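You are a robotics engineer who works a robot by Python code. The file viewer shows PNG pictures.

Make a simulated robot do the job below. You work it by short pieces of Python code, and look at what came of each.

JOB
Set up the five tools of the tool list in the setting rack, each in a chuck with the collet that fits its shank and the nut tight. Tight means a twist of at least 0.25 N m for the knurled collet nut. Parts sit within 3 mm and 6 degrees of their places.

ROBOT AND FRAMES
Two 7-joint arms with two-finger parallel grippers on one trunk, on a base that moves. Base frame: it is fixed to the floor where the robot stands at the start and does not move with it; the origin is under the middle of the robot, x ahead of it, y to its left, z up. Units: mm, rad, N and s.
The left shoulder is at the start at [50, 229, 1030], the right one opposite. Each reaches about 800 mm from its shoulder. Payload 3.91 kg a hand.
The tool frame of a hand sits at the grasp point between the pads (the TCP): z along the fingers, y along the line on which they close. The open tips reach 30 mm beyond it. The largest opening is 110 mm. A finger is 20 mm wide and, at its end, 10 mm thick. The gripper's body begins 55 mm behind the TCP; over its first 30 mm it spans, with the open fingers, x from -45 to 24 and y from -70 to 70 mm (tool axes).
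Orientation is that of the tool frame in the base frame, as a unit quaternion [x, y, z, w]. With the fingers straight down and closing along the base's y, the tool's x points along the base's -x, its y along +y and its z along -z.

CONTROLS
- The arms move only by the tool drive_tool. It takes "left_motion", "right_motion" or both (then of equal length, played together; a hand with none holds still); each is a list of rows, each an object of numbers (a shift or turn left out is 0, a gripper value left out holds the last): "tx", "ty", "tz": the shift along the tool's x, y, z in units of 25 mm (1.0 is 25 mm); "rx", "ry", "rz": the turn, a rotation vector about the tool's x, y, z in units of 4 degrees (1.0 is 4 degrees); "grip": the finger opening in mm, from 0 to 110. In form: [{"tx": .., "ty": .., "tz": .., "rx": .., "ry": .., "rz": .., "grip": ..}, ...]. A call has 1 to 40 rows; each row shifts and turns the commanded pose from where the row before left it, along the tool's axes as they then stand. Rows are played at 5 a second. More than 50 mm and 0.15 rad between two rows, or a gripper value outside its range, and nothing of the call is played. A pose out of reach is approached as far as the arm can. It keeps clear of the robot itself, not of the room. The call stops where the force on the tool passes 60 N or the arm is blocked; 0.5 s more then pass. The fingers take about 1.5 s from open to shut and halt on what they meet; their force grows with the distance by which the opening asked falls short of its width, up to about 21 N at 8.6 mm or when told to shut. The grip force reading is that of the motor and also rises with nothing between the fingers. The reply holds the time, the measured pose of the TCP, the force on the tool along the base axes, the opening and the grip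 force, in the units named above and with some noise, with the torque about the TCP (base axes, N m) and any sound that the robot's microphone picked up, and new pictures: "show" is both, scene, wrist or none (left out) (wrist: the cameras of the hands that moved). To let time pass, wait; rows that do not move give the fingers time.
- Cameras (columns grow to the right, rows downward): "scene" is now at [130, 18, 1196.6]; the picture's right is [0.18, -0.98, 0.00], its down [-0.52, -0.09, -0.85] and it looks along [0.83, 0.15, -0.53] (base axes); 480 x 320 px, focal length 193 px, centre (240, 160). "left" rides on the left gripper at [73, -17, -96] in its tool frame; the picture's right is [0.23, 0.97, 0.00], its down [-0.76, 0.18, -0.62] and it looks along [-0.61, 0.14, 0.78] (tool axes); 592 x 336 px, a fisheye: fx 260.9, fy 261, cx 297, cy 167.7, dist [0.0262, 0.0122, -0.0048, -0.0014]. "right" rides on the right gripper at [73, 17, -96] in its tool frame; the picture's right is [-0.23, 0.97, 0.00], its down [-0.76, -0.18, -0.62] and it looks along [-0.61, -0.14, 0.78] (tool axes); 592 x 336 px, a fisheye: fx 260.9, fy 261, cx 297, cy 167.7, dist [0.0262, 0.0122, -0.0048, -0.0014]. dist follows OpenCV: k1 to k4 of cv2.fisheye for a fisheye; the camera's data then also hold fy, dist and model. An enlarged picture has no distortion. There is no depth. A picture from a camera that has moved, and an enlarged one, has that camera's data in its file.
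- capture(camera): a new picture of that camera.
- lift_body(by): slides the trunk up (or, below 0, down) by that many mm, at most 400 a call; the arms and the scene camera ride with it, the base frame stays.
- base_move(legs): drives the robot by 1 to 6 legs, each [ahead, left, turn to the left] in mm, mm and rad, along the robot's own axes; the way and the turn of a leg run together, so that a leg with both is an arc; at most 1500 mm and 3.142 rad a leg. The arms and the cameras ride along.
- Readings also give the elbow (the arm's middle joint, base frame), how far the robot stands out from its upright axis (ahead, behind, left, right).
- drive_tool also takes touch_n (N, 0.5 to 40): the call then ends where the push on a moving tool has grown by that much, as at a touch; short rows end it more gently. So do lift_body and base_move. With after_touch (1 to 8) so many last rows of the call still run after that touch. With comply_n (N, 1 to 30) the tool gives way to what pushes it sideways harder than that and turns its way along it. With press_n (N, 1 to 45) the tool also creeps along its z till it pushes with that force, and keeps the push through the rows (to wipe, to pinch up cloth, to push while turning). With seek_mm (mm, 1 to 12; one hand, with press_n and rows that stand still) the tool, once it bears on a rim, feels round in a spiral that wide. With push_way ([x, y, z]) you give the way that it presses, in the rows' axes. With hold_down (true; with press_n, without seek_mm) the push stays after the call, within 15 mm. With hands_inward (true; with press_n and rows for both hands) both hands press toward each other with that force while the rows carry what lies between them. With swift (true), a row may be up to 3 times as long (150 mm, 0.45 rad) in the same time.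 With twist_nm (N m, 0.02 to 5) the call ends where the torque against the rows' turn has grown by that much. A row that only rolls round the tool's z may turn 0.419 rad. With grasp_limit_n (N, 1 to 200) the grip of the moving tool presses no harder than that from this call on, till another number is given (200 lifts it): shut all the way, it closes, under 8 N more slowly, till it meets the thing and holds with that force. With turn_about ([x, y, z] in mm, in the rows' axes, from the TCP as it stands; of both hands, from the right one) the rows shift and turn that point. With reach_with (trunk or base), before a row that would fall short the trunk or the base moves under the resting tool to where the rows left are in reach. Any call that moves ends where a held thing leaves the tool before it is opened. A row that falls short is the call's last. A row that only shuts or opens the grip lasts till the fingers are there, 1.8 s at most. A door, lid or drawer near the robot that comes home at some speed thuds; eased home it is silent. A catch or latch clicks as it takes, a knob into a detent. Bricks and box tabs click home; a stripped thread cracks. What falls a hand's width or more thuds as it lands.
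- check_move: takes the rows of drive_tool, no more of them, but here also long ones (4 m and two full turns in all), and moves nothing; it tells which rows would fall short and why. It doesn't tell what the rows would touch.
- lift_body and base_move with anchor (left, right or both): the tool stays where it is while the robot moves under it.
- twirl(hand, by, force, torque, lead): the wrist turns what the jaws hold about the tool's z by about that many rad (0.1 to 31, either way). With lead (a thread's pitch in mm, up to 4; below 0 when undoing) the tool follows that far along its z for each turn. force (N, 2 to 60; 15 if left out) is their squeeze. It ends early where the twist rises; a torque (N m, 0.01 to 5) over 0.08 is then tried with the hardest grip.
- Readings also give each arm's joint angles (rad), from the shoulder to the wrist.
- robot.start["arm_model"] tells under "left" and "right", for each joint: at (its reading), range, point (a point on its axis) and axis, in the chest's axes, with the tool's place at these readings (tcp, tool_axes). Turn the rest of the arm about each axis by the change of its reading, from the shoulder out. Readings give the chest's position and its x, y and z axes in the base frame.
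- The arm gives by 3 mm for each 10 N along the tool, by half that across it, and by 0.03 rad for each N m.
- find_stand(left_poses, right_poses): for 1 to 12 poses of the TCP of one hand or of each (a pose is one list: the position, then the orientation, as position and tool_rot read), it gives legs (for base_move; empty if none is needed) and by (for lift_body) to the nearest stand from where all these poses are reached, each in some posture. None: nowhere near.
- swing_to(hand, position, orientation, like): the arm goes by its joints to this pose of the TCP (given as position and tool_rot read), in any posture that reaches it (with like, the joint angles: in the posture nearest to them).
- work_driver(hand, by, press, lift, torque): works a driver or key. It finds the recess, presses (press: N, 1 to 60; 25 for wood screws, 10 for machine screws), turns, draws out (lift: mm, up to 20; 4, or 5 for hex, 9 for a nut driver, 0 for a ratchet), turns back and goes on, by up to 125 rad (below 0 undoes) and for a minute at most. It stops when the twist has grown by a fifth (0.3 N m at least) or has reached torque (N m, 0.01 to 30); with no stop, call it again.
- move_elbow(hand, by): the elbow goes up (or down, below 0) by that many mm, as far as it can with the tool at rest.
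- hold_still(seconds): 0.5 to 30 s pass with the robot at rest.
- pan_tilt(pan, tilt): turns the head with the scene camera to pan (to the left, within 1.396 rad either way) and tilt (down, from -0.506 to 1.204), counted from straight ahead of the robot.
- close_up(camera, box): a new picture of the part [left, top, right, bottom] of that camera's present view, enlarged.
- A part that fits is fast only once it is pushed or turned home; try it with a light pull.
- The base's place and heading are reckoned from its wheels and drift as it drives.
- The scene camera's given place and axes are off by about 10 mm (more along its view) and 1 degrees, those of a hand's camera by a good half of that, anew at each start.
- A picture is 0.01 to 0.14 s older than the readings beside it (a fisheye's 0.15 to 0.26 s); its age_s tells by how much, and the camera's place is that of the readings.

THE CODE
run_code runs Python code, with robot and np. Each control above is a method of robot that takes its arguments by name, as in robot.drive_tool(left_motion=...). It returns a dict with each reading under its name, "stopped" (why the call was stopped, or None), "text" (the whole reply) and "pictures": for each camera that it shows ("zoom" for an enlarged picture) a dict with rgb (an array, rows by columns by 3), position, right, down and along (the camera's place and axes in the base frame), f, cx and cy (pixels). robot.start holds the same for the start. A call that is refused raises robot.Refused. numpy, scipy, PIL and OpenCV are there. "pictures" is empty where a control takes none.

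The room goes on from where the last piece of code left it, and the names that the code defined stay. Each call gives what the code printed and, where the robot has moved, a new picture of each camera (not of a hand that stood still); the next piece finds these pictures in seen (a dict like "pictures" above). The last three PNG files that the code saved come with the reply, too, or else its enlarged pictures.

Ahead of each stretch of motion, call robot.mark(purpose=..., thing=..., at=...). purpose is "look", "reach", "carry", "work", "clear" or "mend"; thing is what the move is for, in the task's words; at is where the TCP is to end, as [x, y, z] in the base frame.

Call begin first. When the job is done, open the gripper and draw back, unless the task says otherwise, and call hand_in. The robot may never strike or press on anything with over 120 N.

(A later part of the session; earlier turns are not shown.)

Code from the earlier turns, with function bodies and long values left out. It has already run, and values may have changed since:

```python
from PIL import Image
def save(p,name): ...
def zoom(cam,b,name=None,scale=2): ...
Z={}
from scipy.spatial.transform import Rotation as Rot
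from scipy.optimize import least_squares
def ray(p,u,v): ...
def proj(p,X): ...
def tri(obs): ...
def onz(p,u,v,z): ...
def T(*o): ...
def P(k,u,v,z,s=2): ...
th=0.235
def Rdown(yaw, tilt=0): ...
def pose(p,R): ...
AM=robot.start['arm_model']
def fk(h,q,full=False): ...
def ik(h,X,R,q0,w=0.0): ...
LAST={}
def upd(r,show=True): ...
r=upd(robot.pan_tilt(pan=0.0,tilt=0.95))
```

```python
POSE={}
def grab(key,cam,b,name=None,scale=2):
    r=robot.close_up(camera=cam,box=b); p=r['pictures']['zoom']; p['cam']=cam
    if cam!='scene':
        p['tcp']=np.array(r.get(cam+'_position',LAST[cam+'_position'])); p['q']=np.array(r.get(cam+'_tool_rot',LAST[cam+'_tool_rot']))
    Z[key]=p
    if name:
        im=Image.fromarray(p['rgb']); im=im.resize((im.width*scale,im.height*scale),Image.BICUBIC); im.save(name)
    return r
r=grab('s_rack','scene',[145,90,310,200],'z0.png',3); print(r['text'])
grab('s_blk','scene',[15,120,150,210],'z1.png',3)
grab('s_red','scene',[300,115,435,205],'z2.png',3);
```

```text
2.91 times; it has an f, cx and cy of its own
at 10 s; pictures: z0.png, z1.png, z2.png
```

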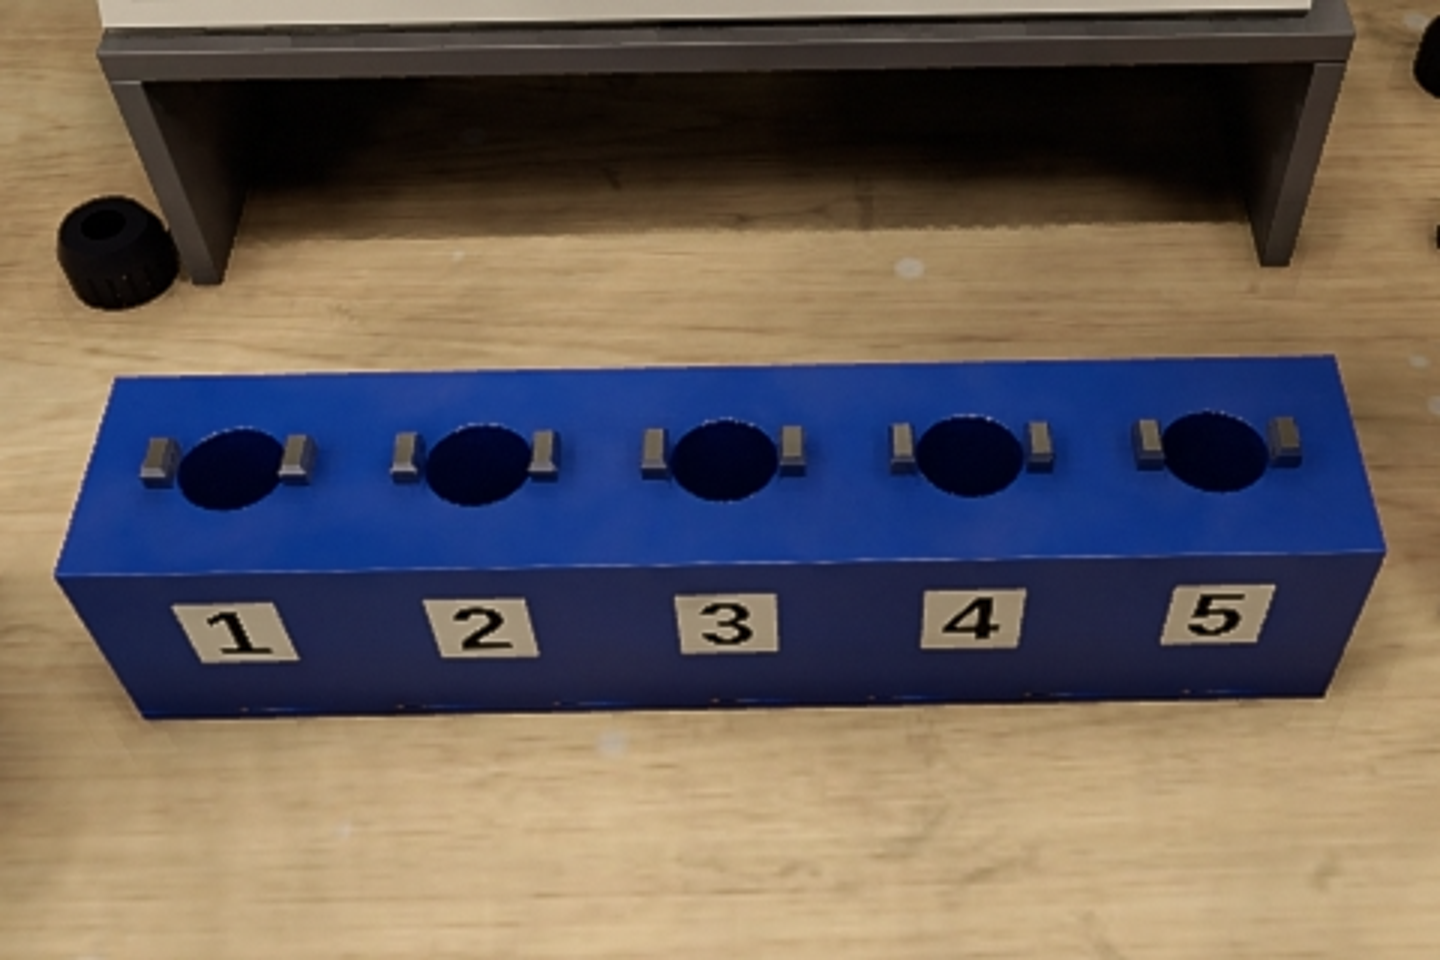

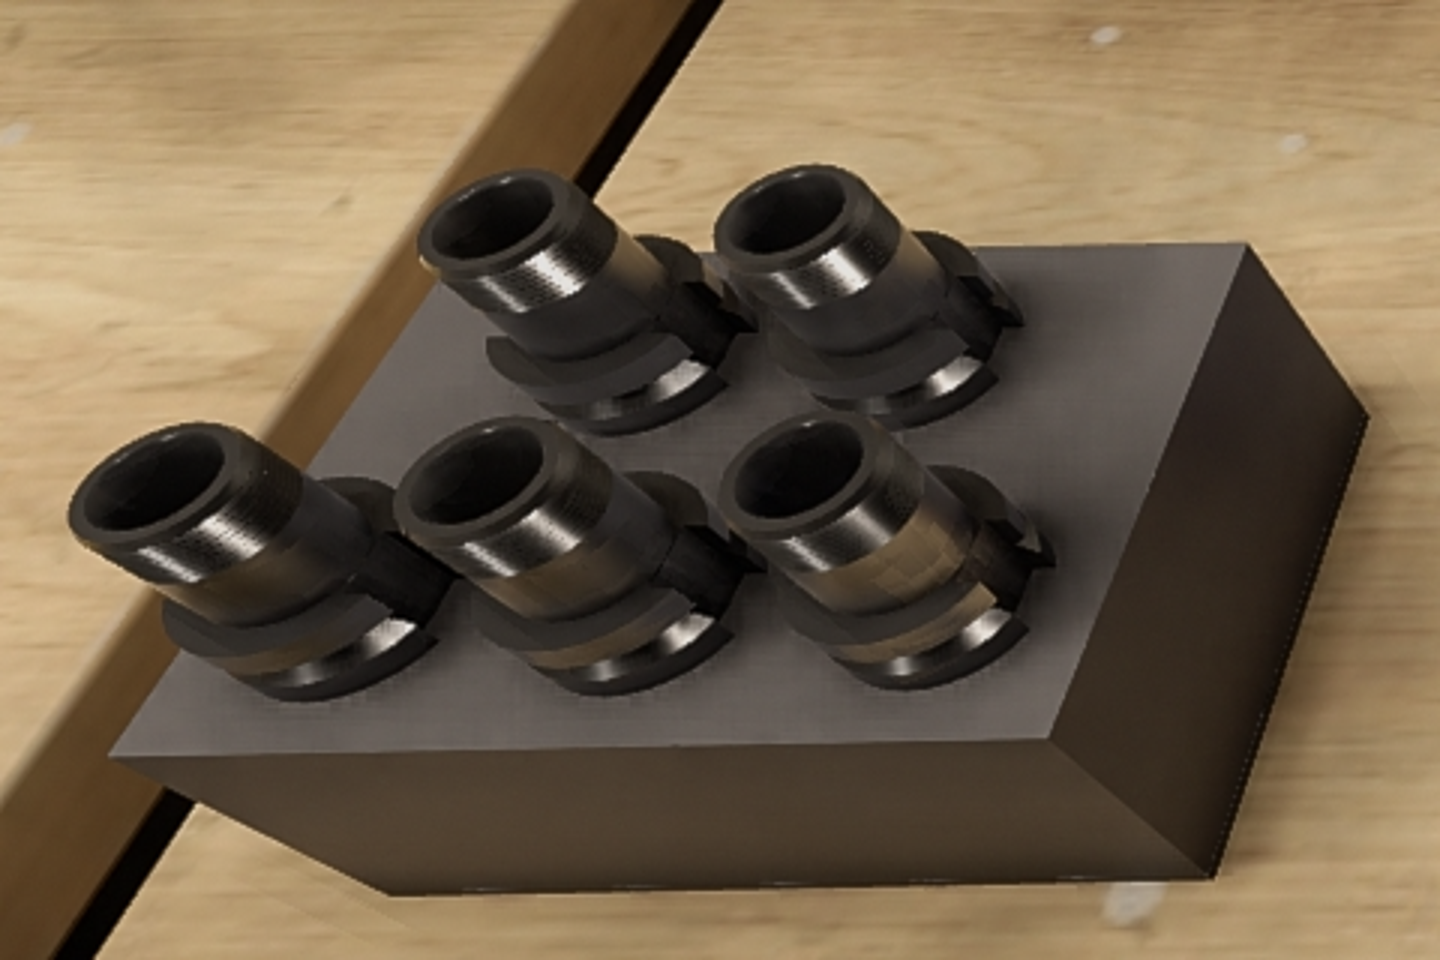

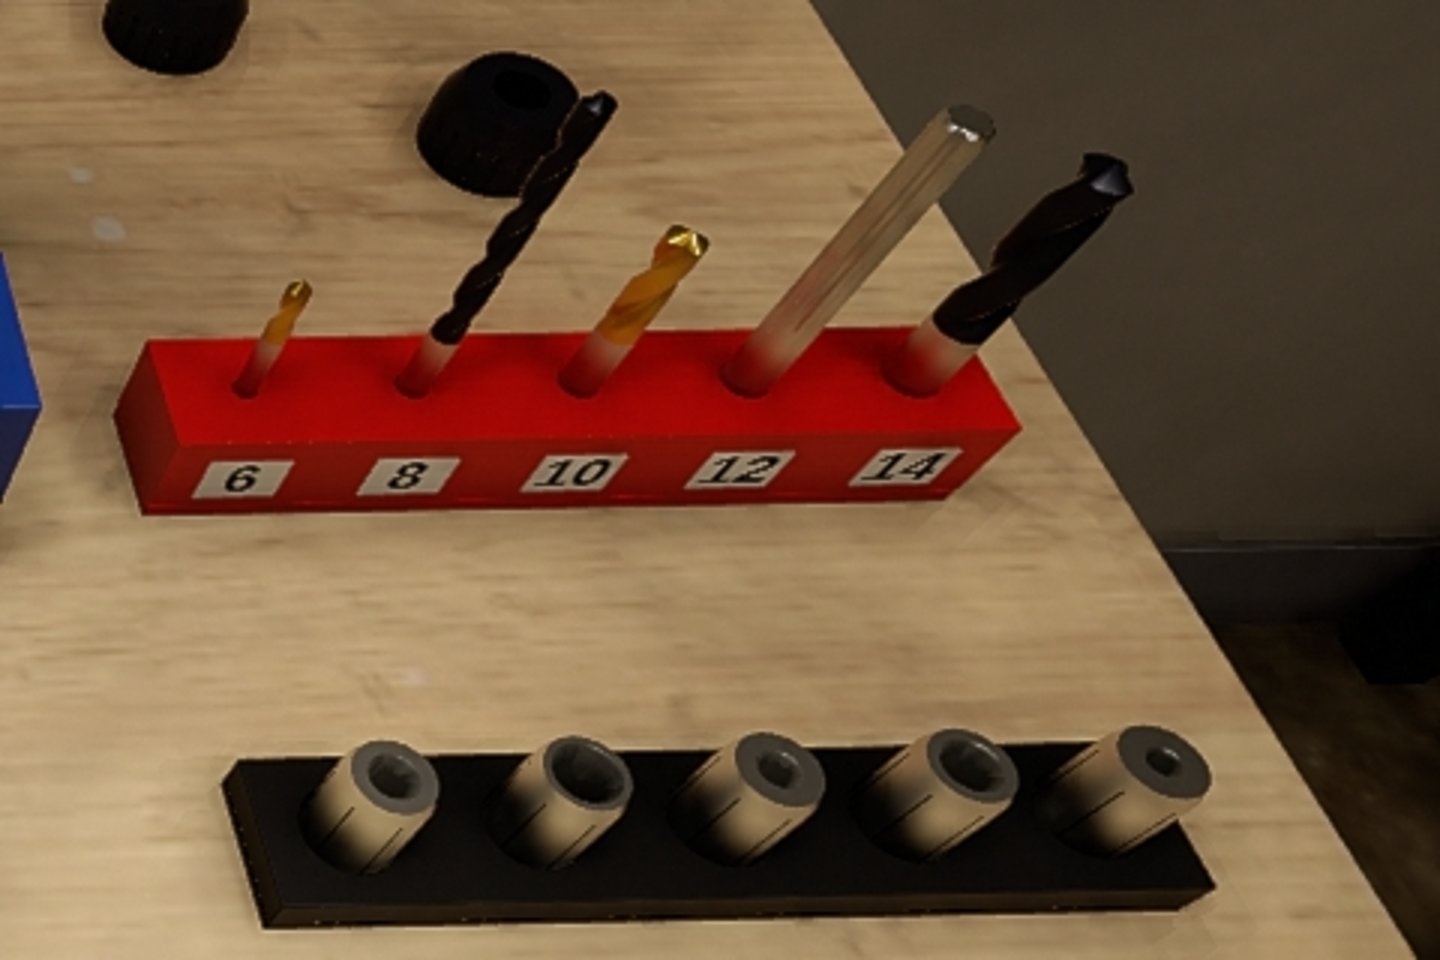

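```python
grab('l_rack','left',[105,20,300,150],'z0.png')
grab('l_blk','left',[295,20,425,140],'z1.png')
grab('l_red','left',[30,5,125,135],'z2.png')
for k in ['l_rack','l_blk','l_red']: print(k,{a:v for a,v in Z[k].items() if a!='rgb'})
```

```text
l_rack {'position': array([ 597.2,  318.9, 1357.3]), 'right': array([-0.42,  0.91, -0.  ]), 'down': array([0.71, 0.33, 0.62]), 'along': array([ 0.56,  0.26, -0.78]), 'f': 579.8, 'cx': 584.4, 'cy': 540.4, 'age_s': 0.193, 'cam': 'left', 'tcp': array([ 667.9,  350. , 1262.6]), 'q': array([-0.1 ,  0.99,  0.  ,  0.  ])}
l_blk {'position': array([ 597.2,  318.9, 1357.3]), 'right': array([-0.42,  0.91, -0.  ]), 'down': array([0.71, 0.33, 0.62]), 'along': array([ 0.56,  0.26, -0.78]), 'f': 982.3, 'cx': 8.3, 'cy': 684.5, 'age_s': 0.193, 'cam': 'left', 'tcp': array([ 667.9,  350. , 1262.6]), 'q': array([-0.1 ,  0.99,  0.  ,  0.  ])}
l_red {'position': array([ 597.2,  318.9, 1357.3]), 'right': array([-0.42,  0.91, -0.  ]), 'down': array([0.71, 0.33, 0.62]), 'along': array([ 0.56,  0.26, -0.78]), 'f': 296.1, 'cx': 634.9, 'cy': 634.9, 'age_s': 0.193, 'cam': 'left', 'tcp': array([ 667.9,  350. , 1262.6]), 'q': array([-0.1 ,  0.99,  0.  ,  0.  ])}
at 10 s; pictures: z0.png, z1.png, z2.png
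```

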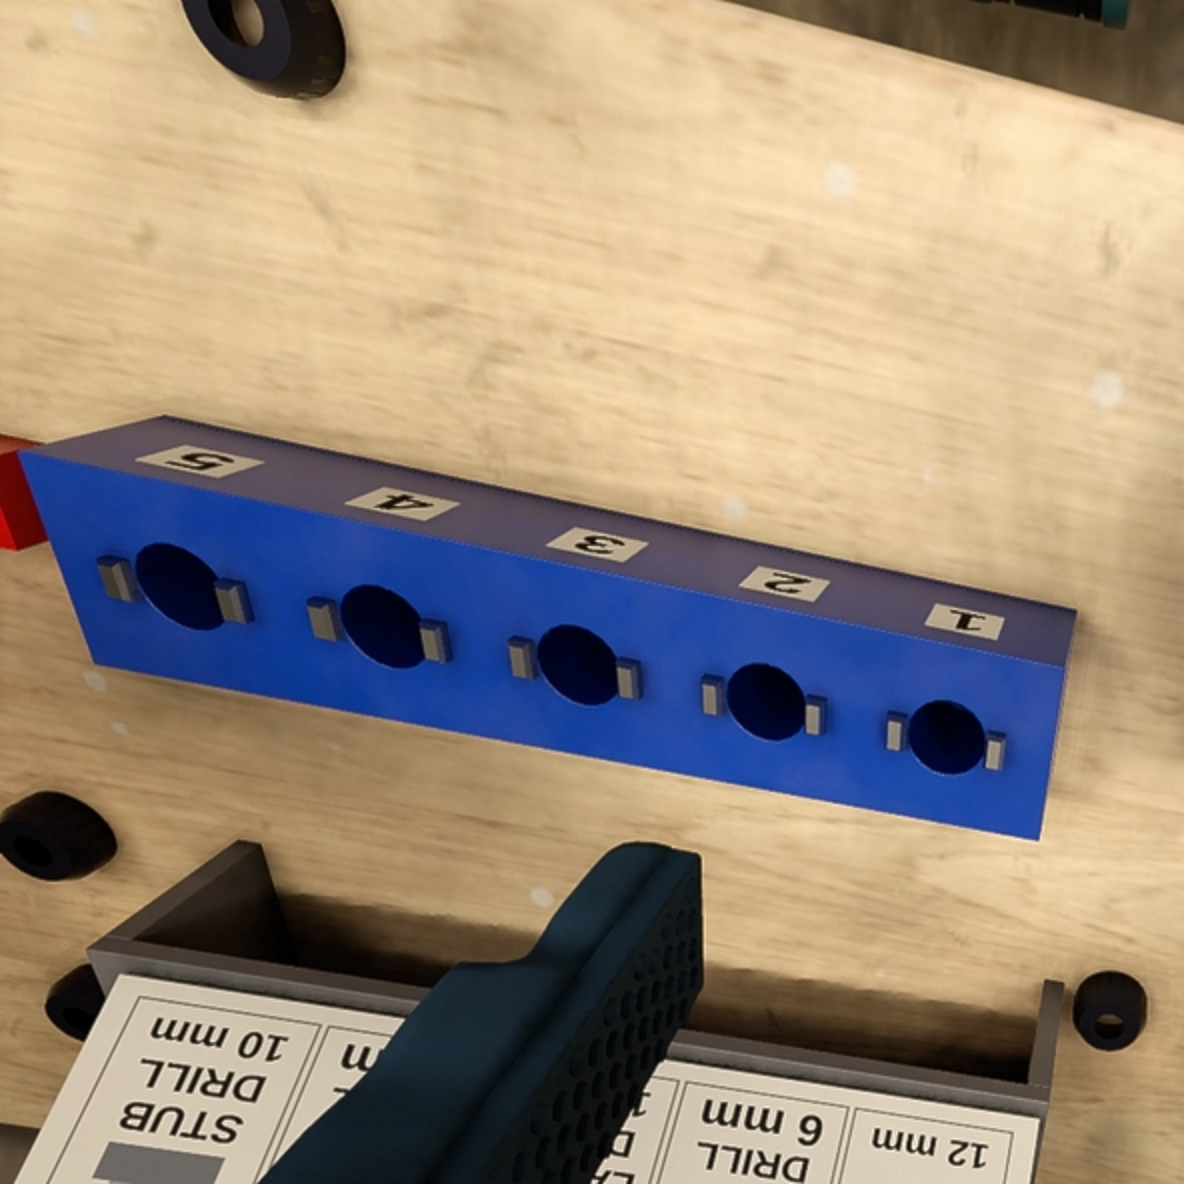

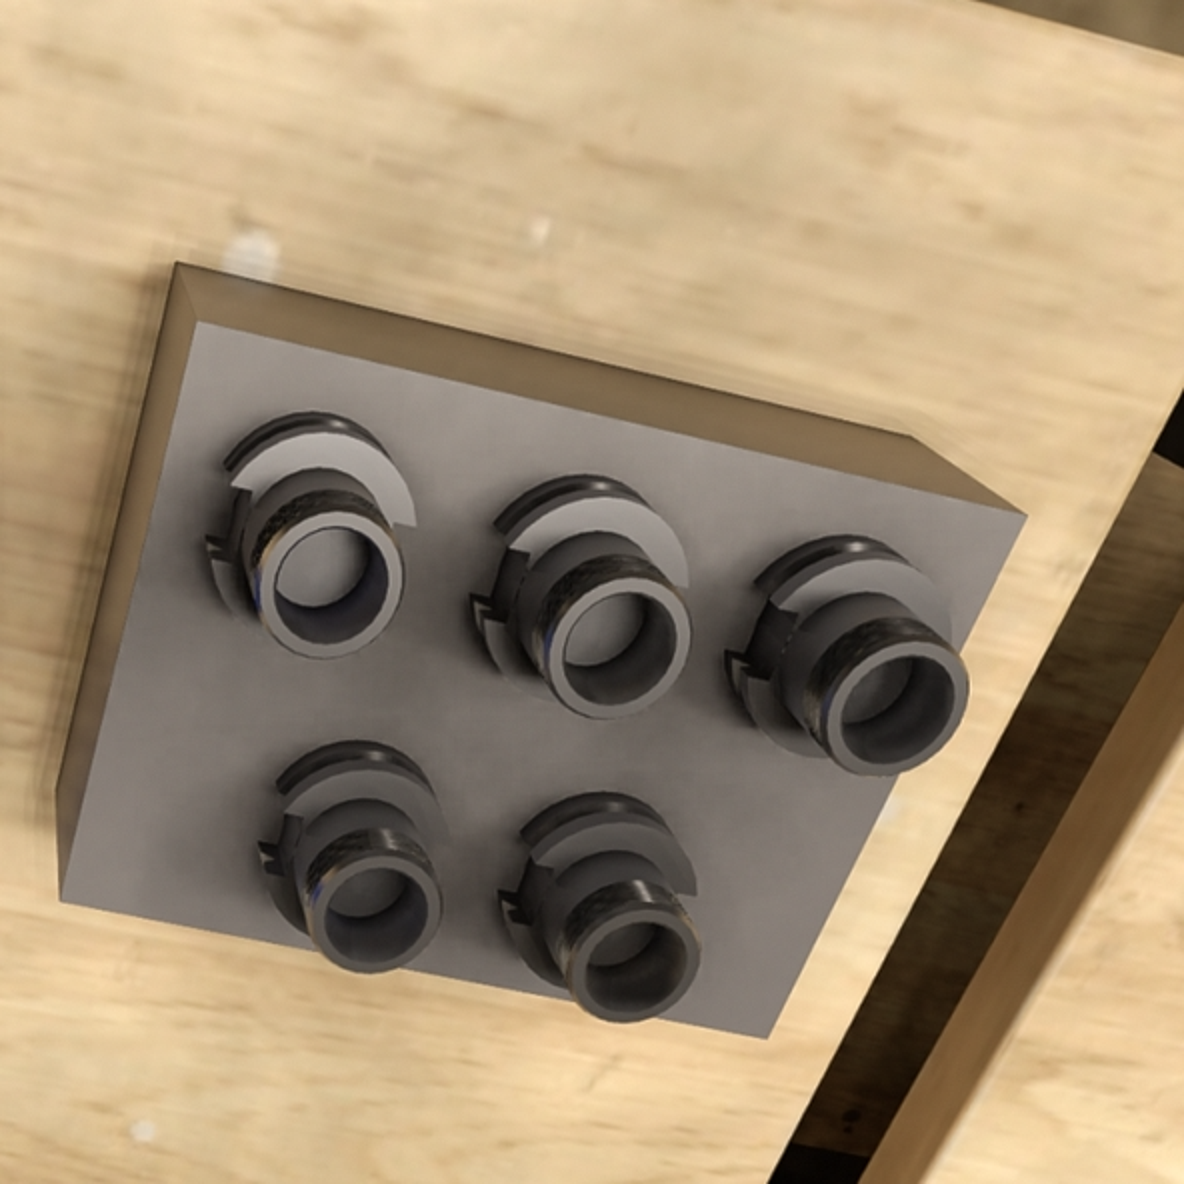

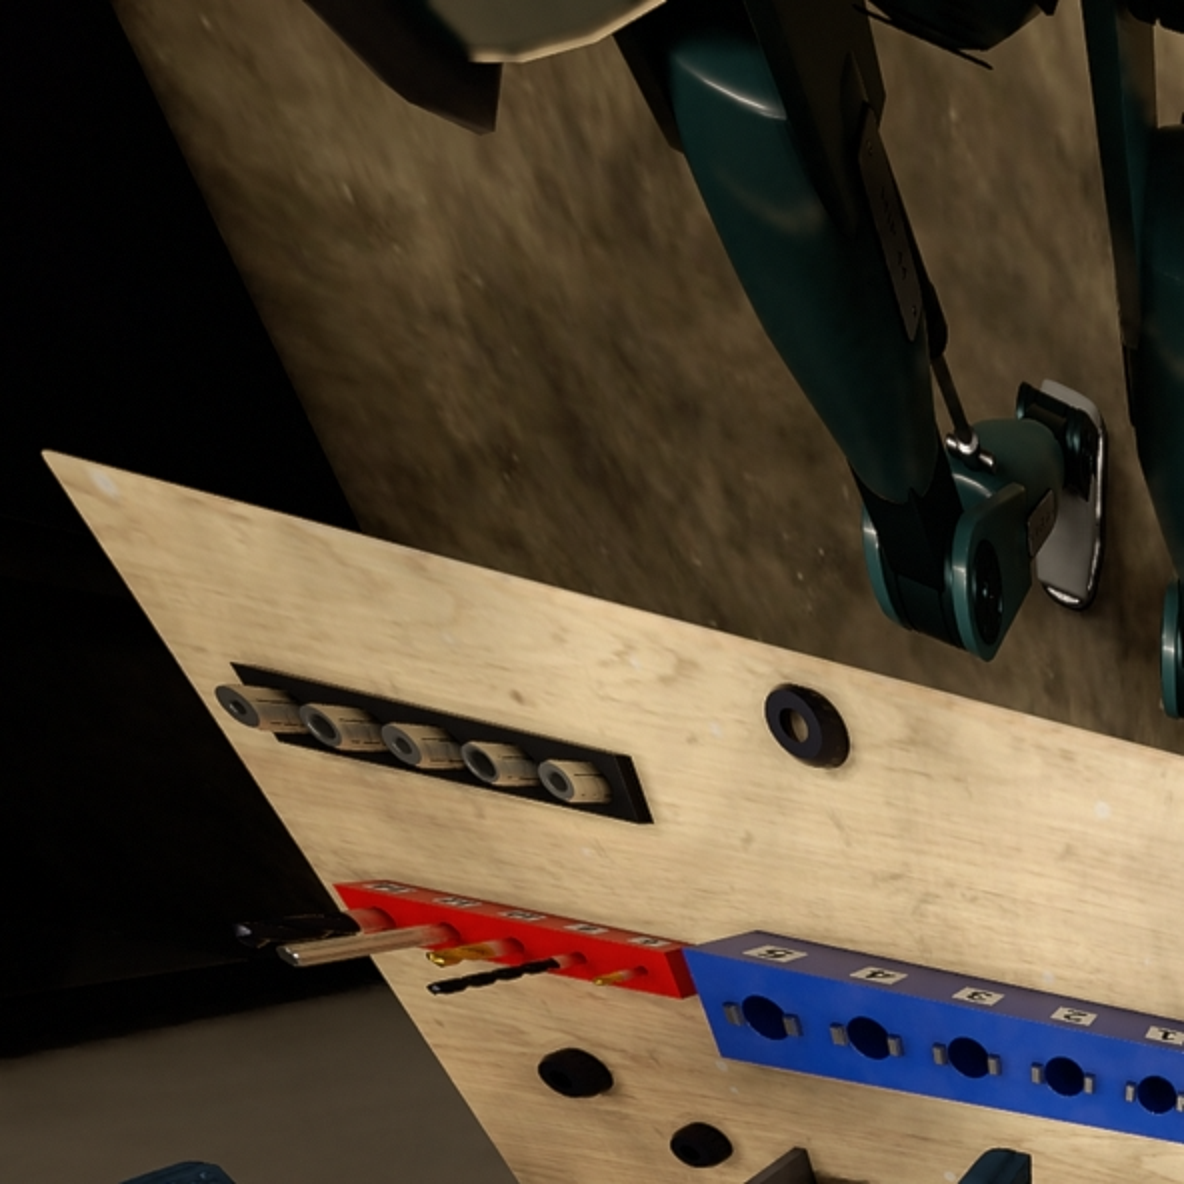

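```python
grab('r_rack','right',[250,0,500,90],'z0.png')
grab('r_red','right',[105,0,245,110],'z1.png')
grab('r_nuts','right',[170,100,290,200],'z2.png')
for k in ['r_rack','r_red','r_nuts']: print(k,{a:v for a,v in Z[k].items() if a!='rgb'})
```

```text
r_rack {'position': array([ 794. ,   35.9, 1269.1]), 'right': array([0.02, 1.  , 0.  ]), 'down': array([ 0.78, -0.02,  0.62]), 'along': array([ 0.62, -0.01, -0.78]), 'f': 436.7, 'cx': 90.9, 'cy': 570.1, 'age_s': 0.228, 'cam': 'right', 'tcp': array([ 869.8,   35.5, 1174.5]), 'q': array([-0.1 ,  0.99, -0.  ,  0.  ])}
r_red {'position': array([ 794. ,   35.9, 1269.1]), 'right': array([0.02, 1.  , 0.  ]), 'down': array([ 0.78, -0.02,  0.62]), 'along': array([ 0.62, -0.01, -0.78]), 'f': 699.1, 'cx': 735.1, 'cy': 696.4, 'age_s': 0.228, 'cam': 'right', 'tcp': array([ 869.8,   35.5, 1174.5]), 'q': array([-0.1 ,  0.99, -0.  ,  0.  ])}
r_nuts {'position': array([ 794. ,   35.9, 1269.1]), 'right': array([0.02, 1.  , 0.  ]), 'down': array([ 0.78, -0.02,  0.62]), 'along': array([ 0.62, -0.01, -0.78]), 'f': 1160.1, 'cx': 623.0, 'cy': 384.1, 'age_s': 0.228, 'cam': 'right', 'tcp': array([ 869.8,   35.5, 1174.5]), 'q': array([-0.1 ,  0.99, -0.  ,  0.  ])}
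at 10 s; pictures: z0.png, z1.png, z2.png
```

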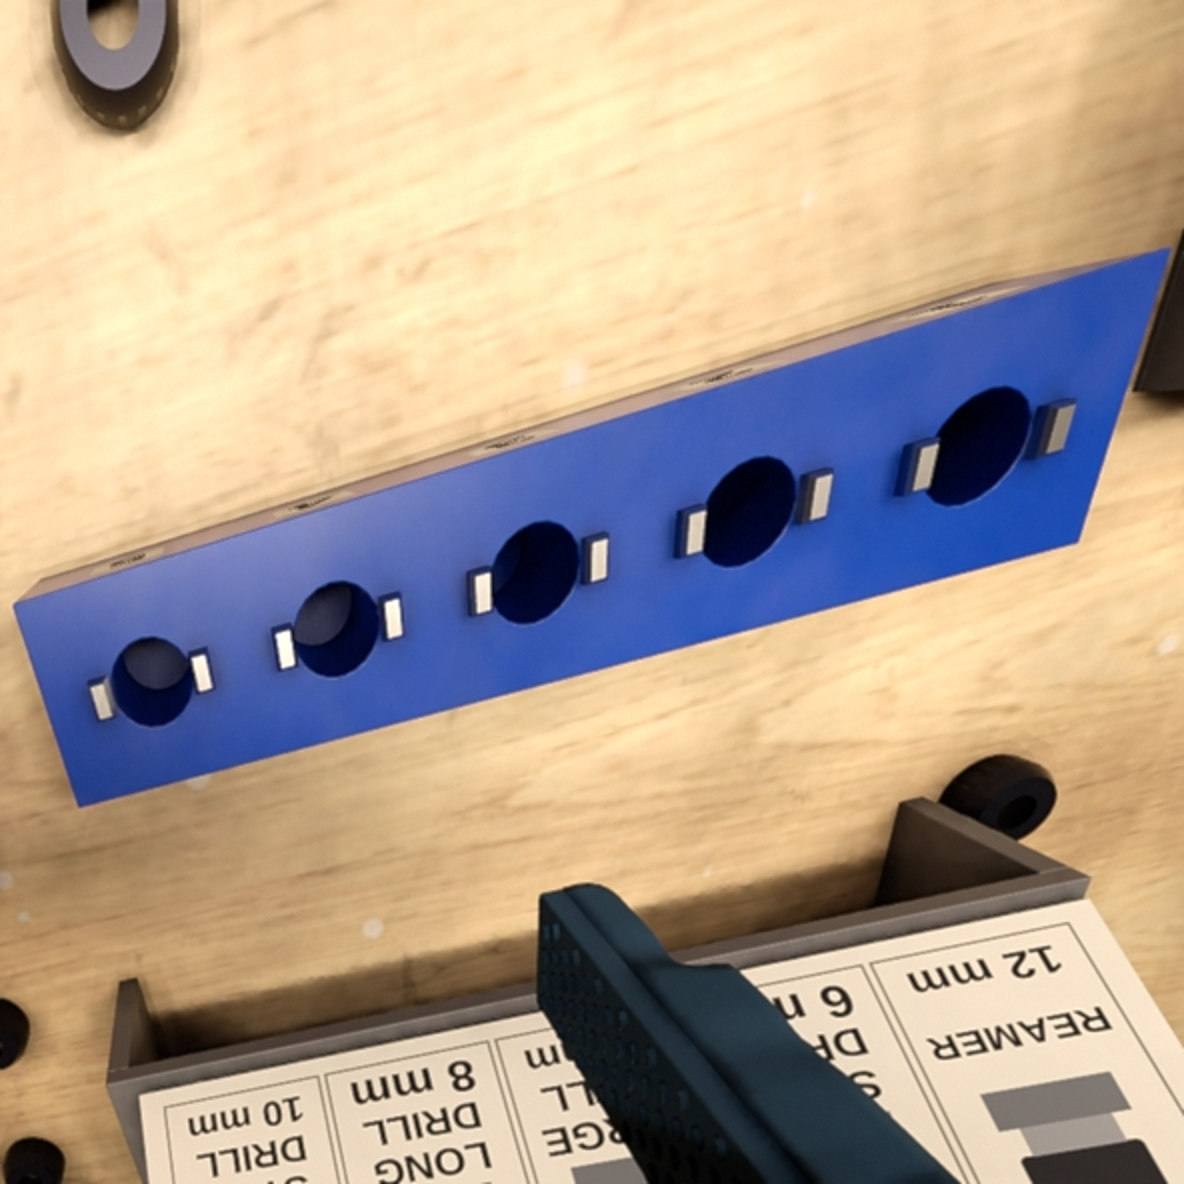

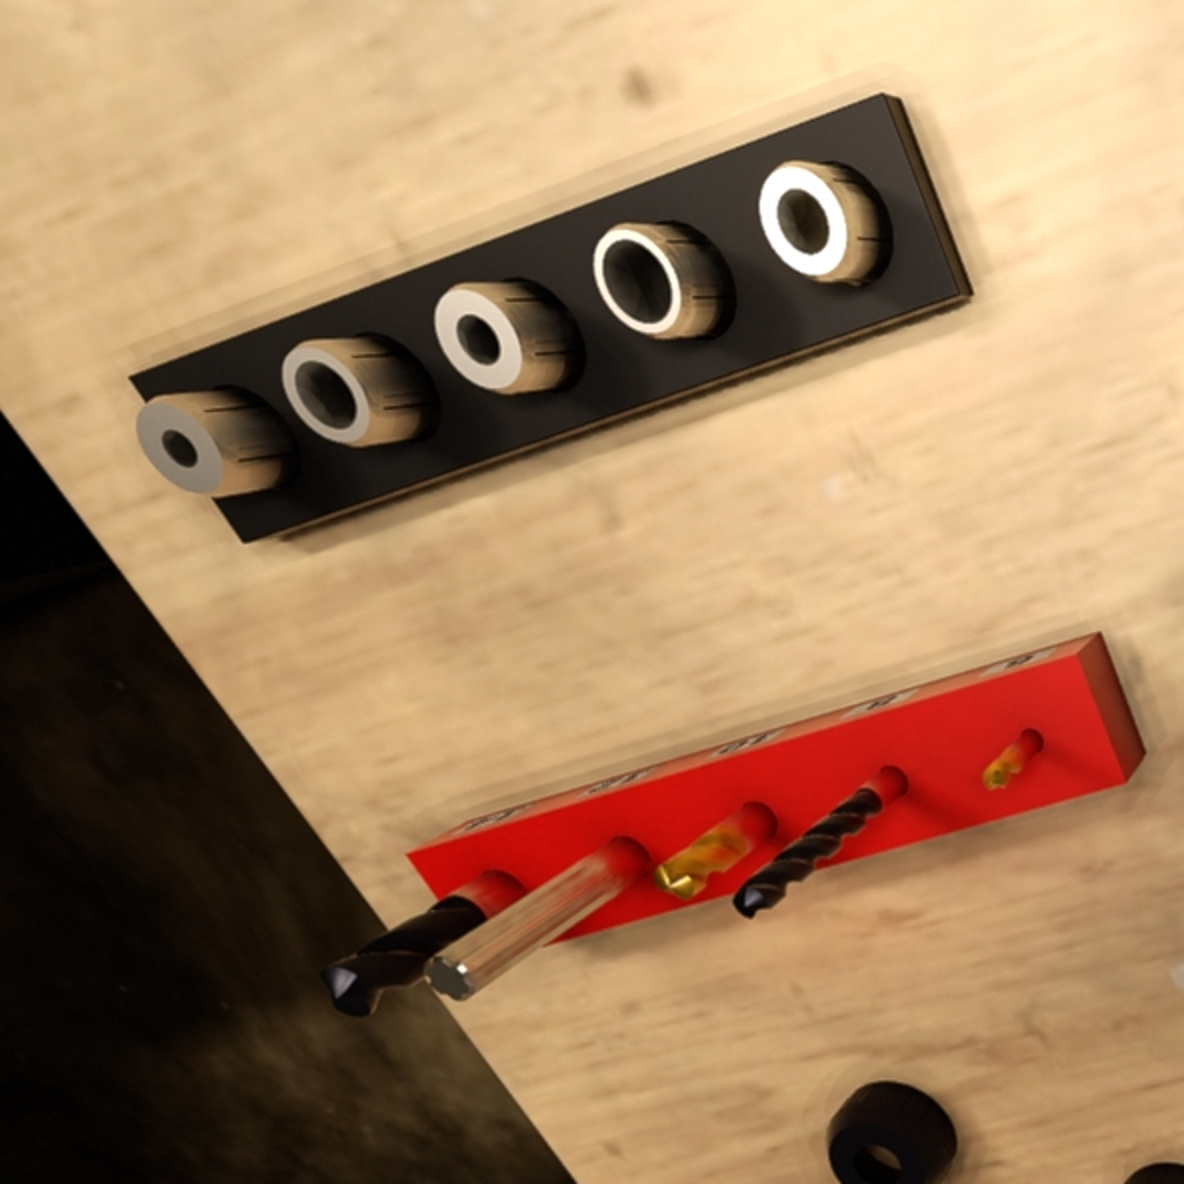

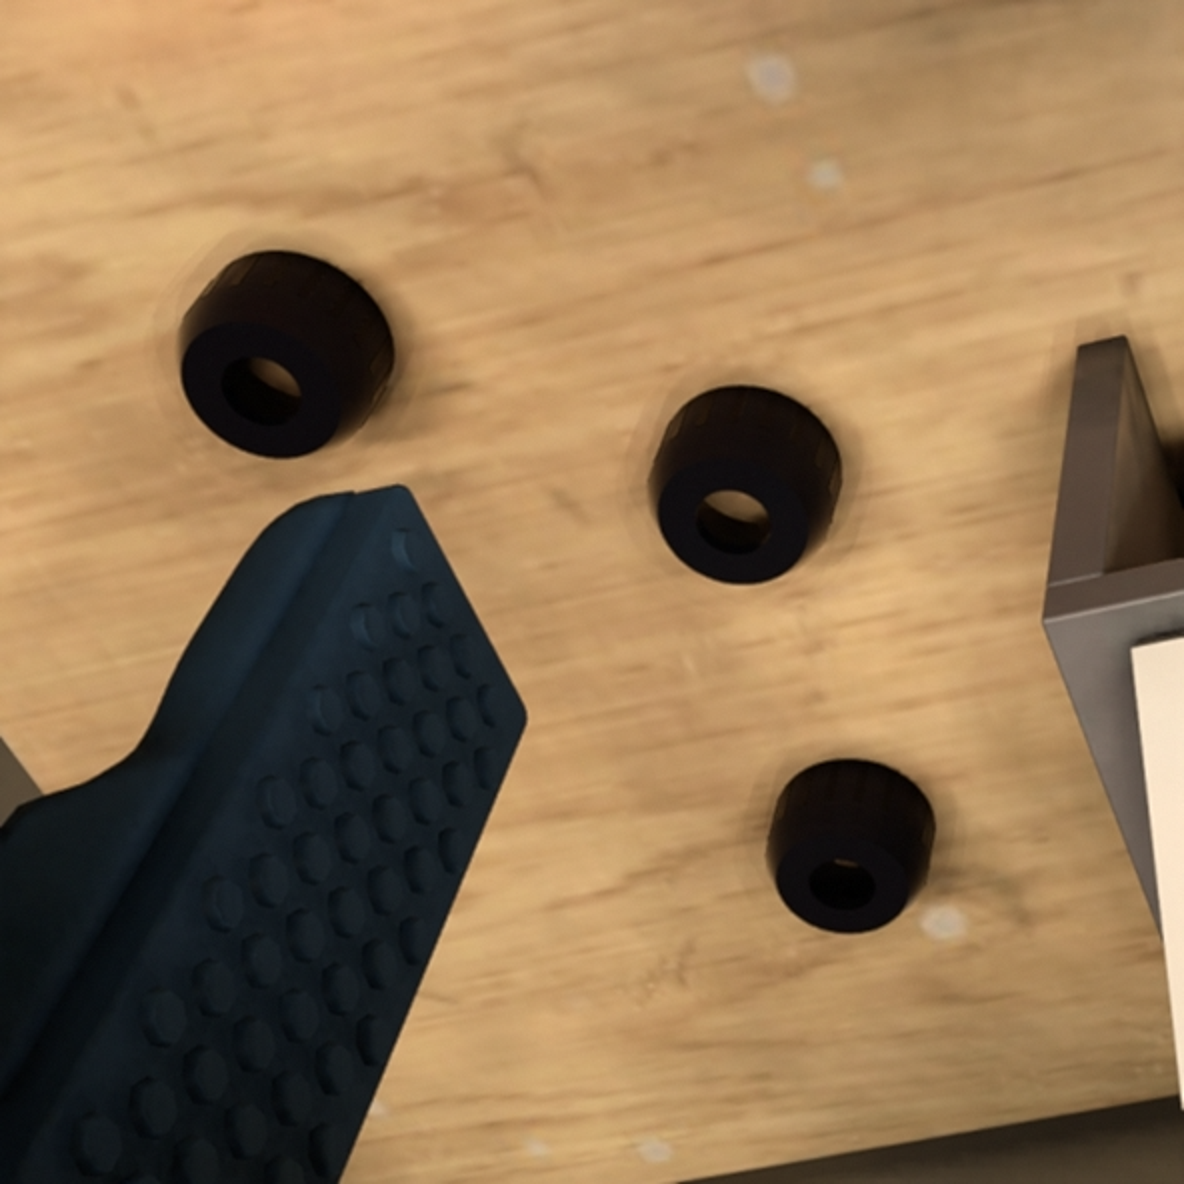

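```python
grab('l_fing','left',[160,60,430,230],'z0.png')
grab('r_fing','right',[160,60,430,230],'z1.png')
grab('s_nuts','scene',[255,75,375,155],'z2.png',3)
for k in ['l_fing','r_fing']:
    p=Z[k];R=Rot.from_quat(p['q'])
    print(k,R.inv().apply(p['position']-p['tcp']))
    for x in(-10,10):
        for y in (-55,55): print(x,y,2*proj(p,p['tcp']+R.apply([x,y,30])))
```

```text
l_fing [ 75.63 -15.66 -94.7 ]
-10 -55 [206.39 563.07]
-10 55 [909.79 696.57]
10 -55 [203.78 436.45]
10 55 [965.48 594.22]
r_fing [ 74.13  15.73 -94.62]
-10 -55 [290.05 692.97]
-10 55 [997.16 555.83]
10 -55 [233.44 589.56]
10 55 [999.29 427.58]
at 10 s; pictures: z0.png, z1.png, z2.png
```

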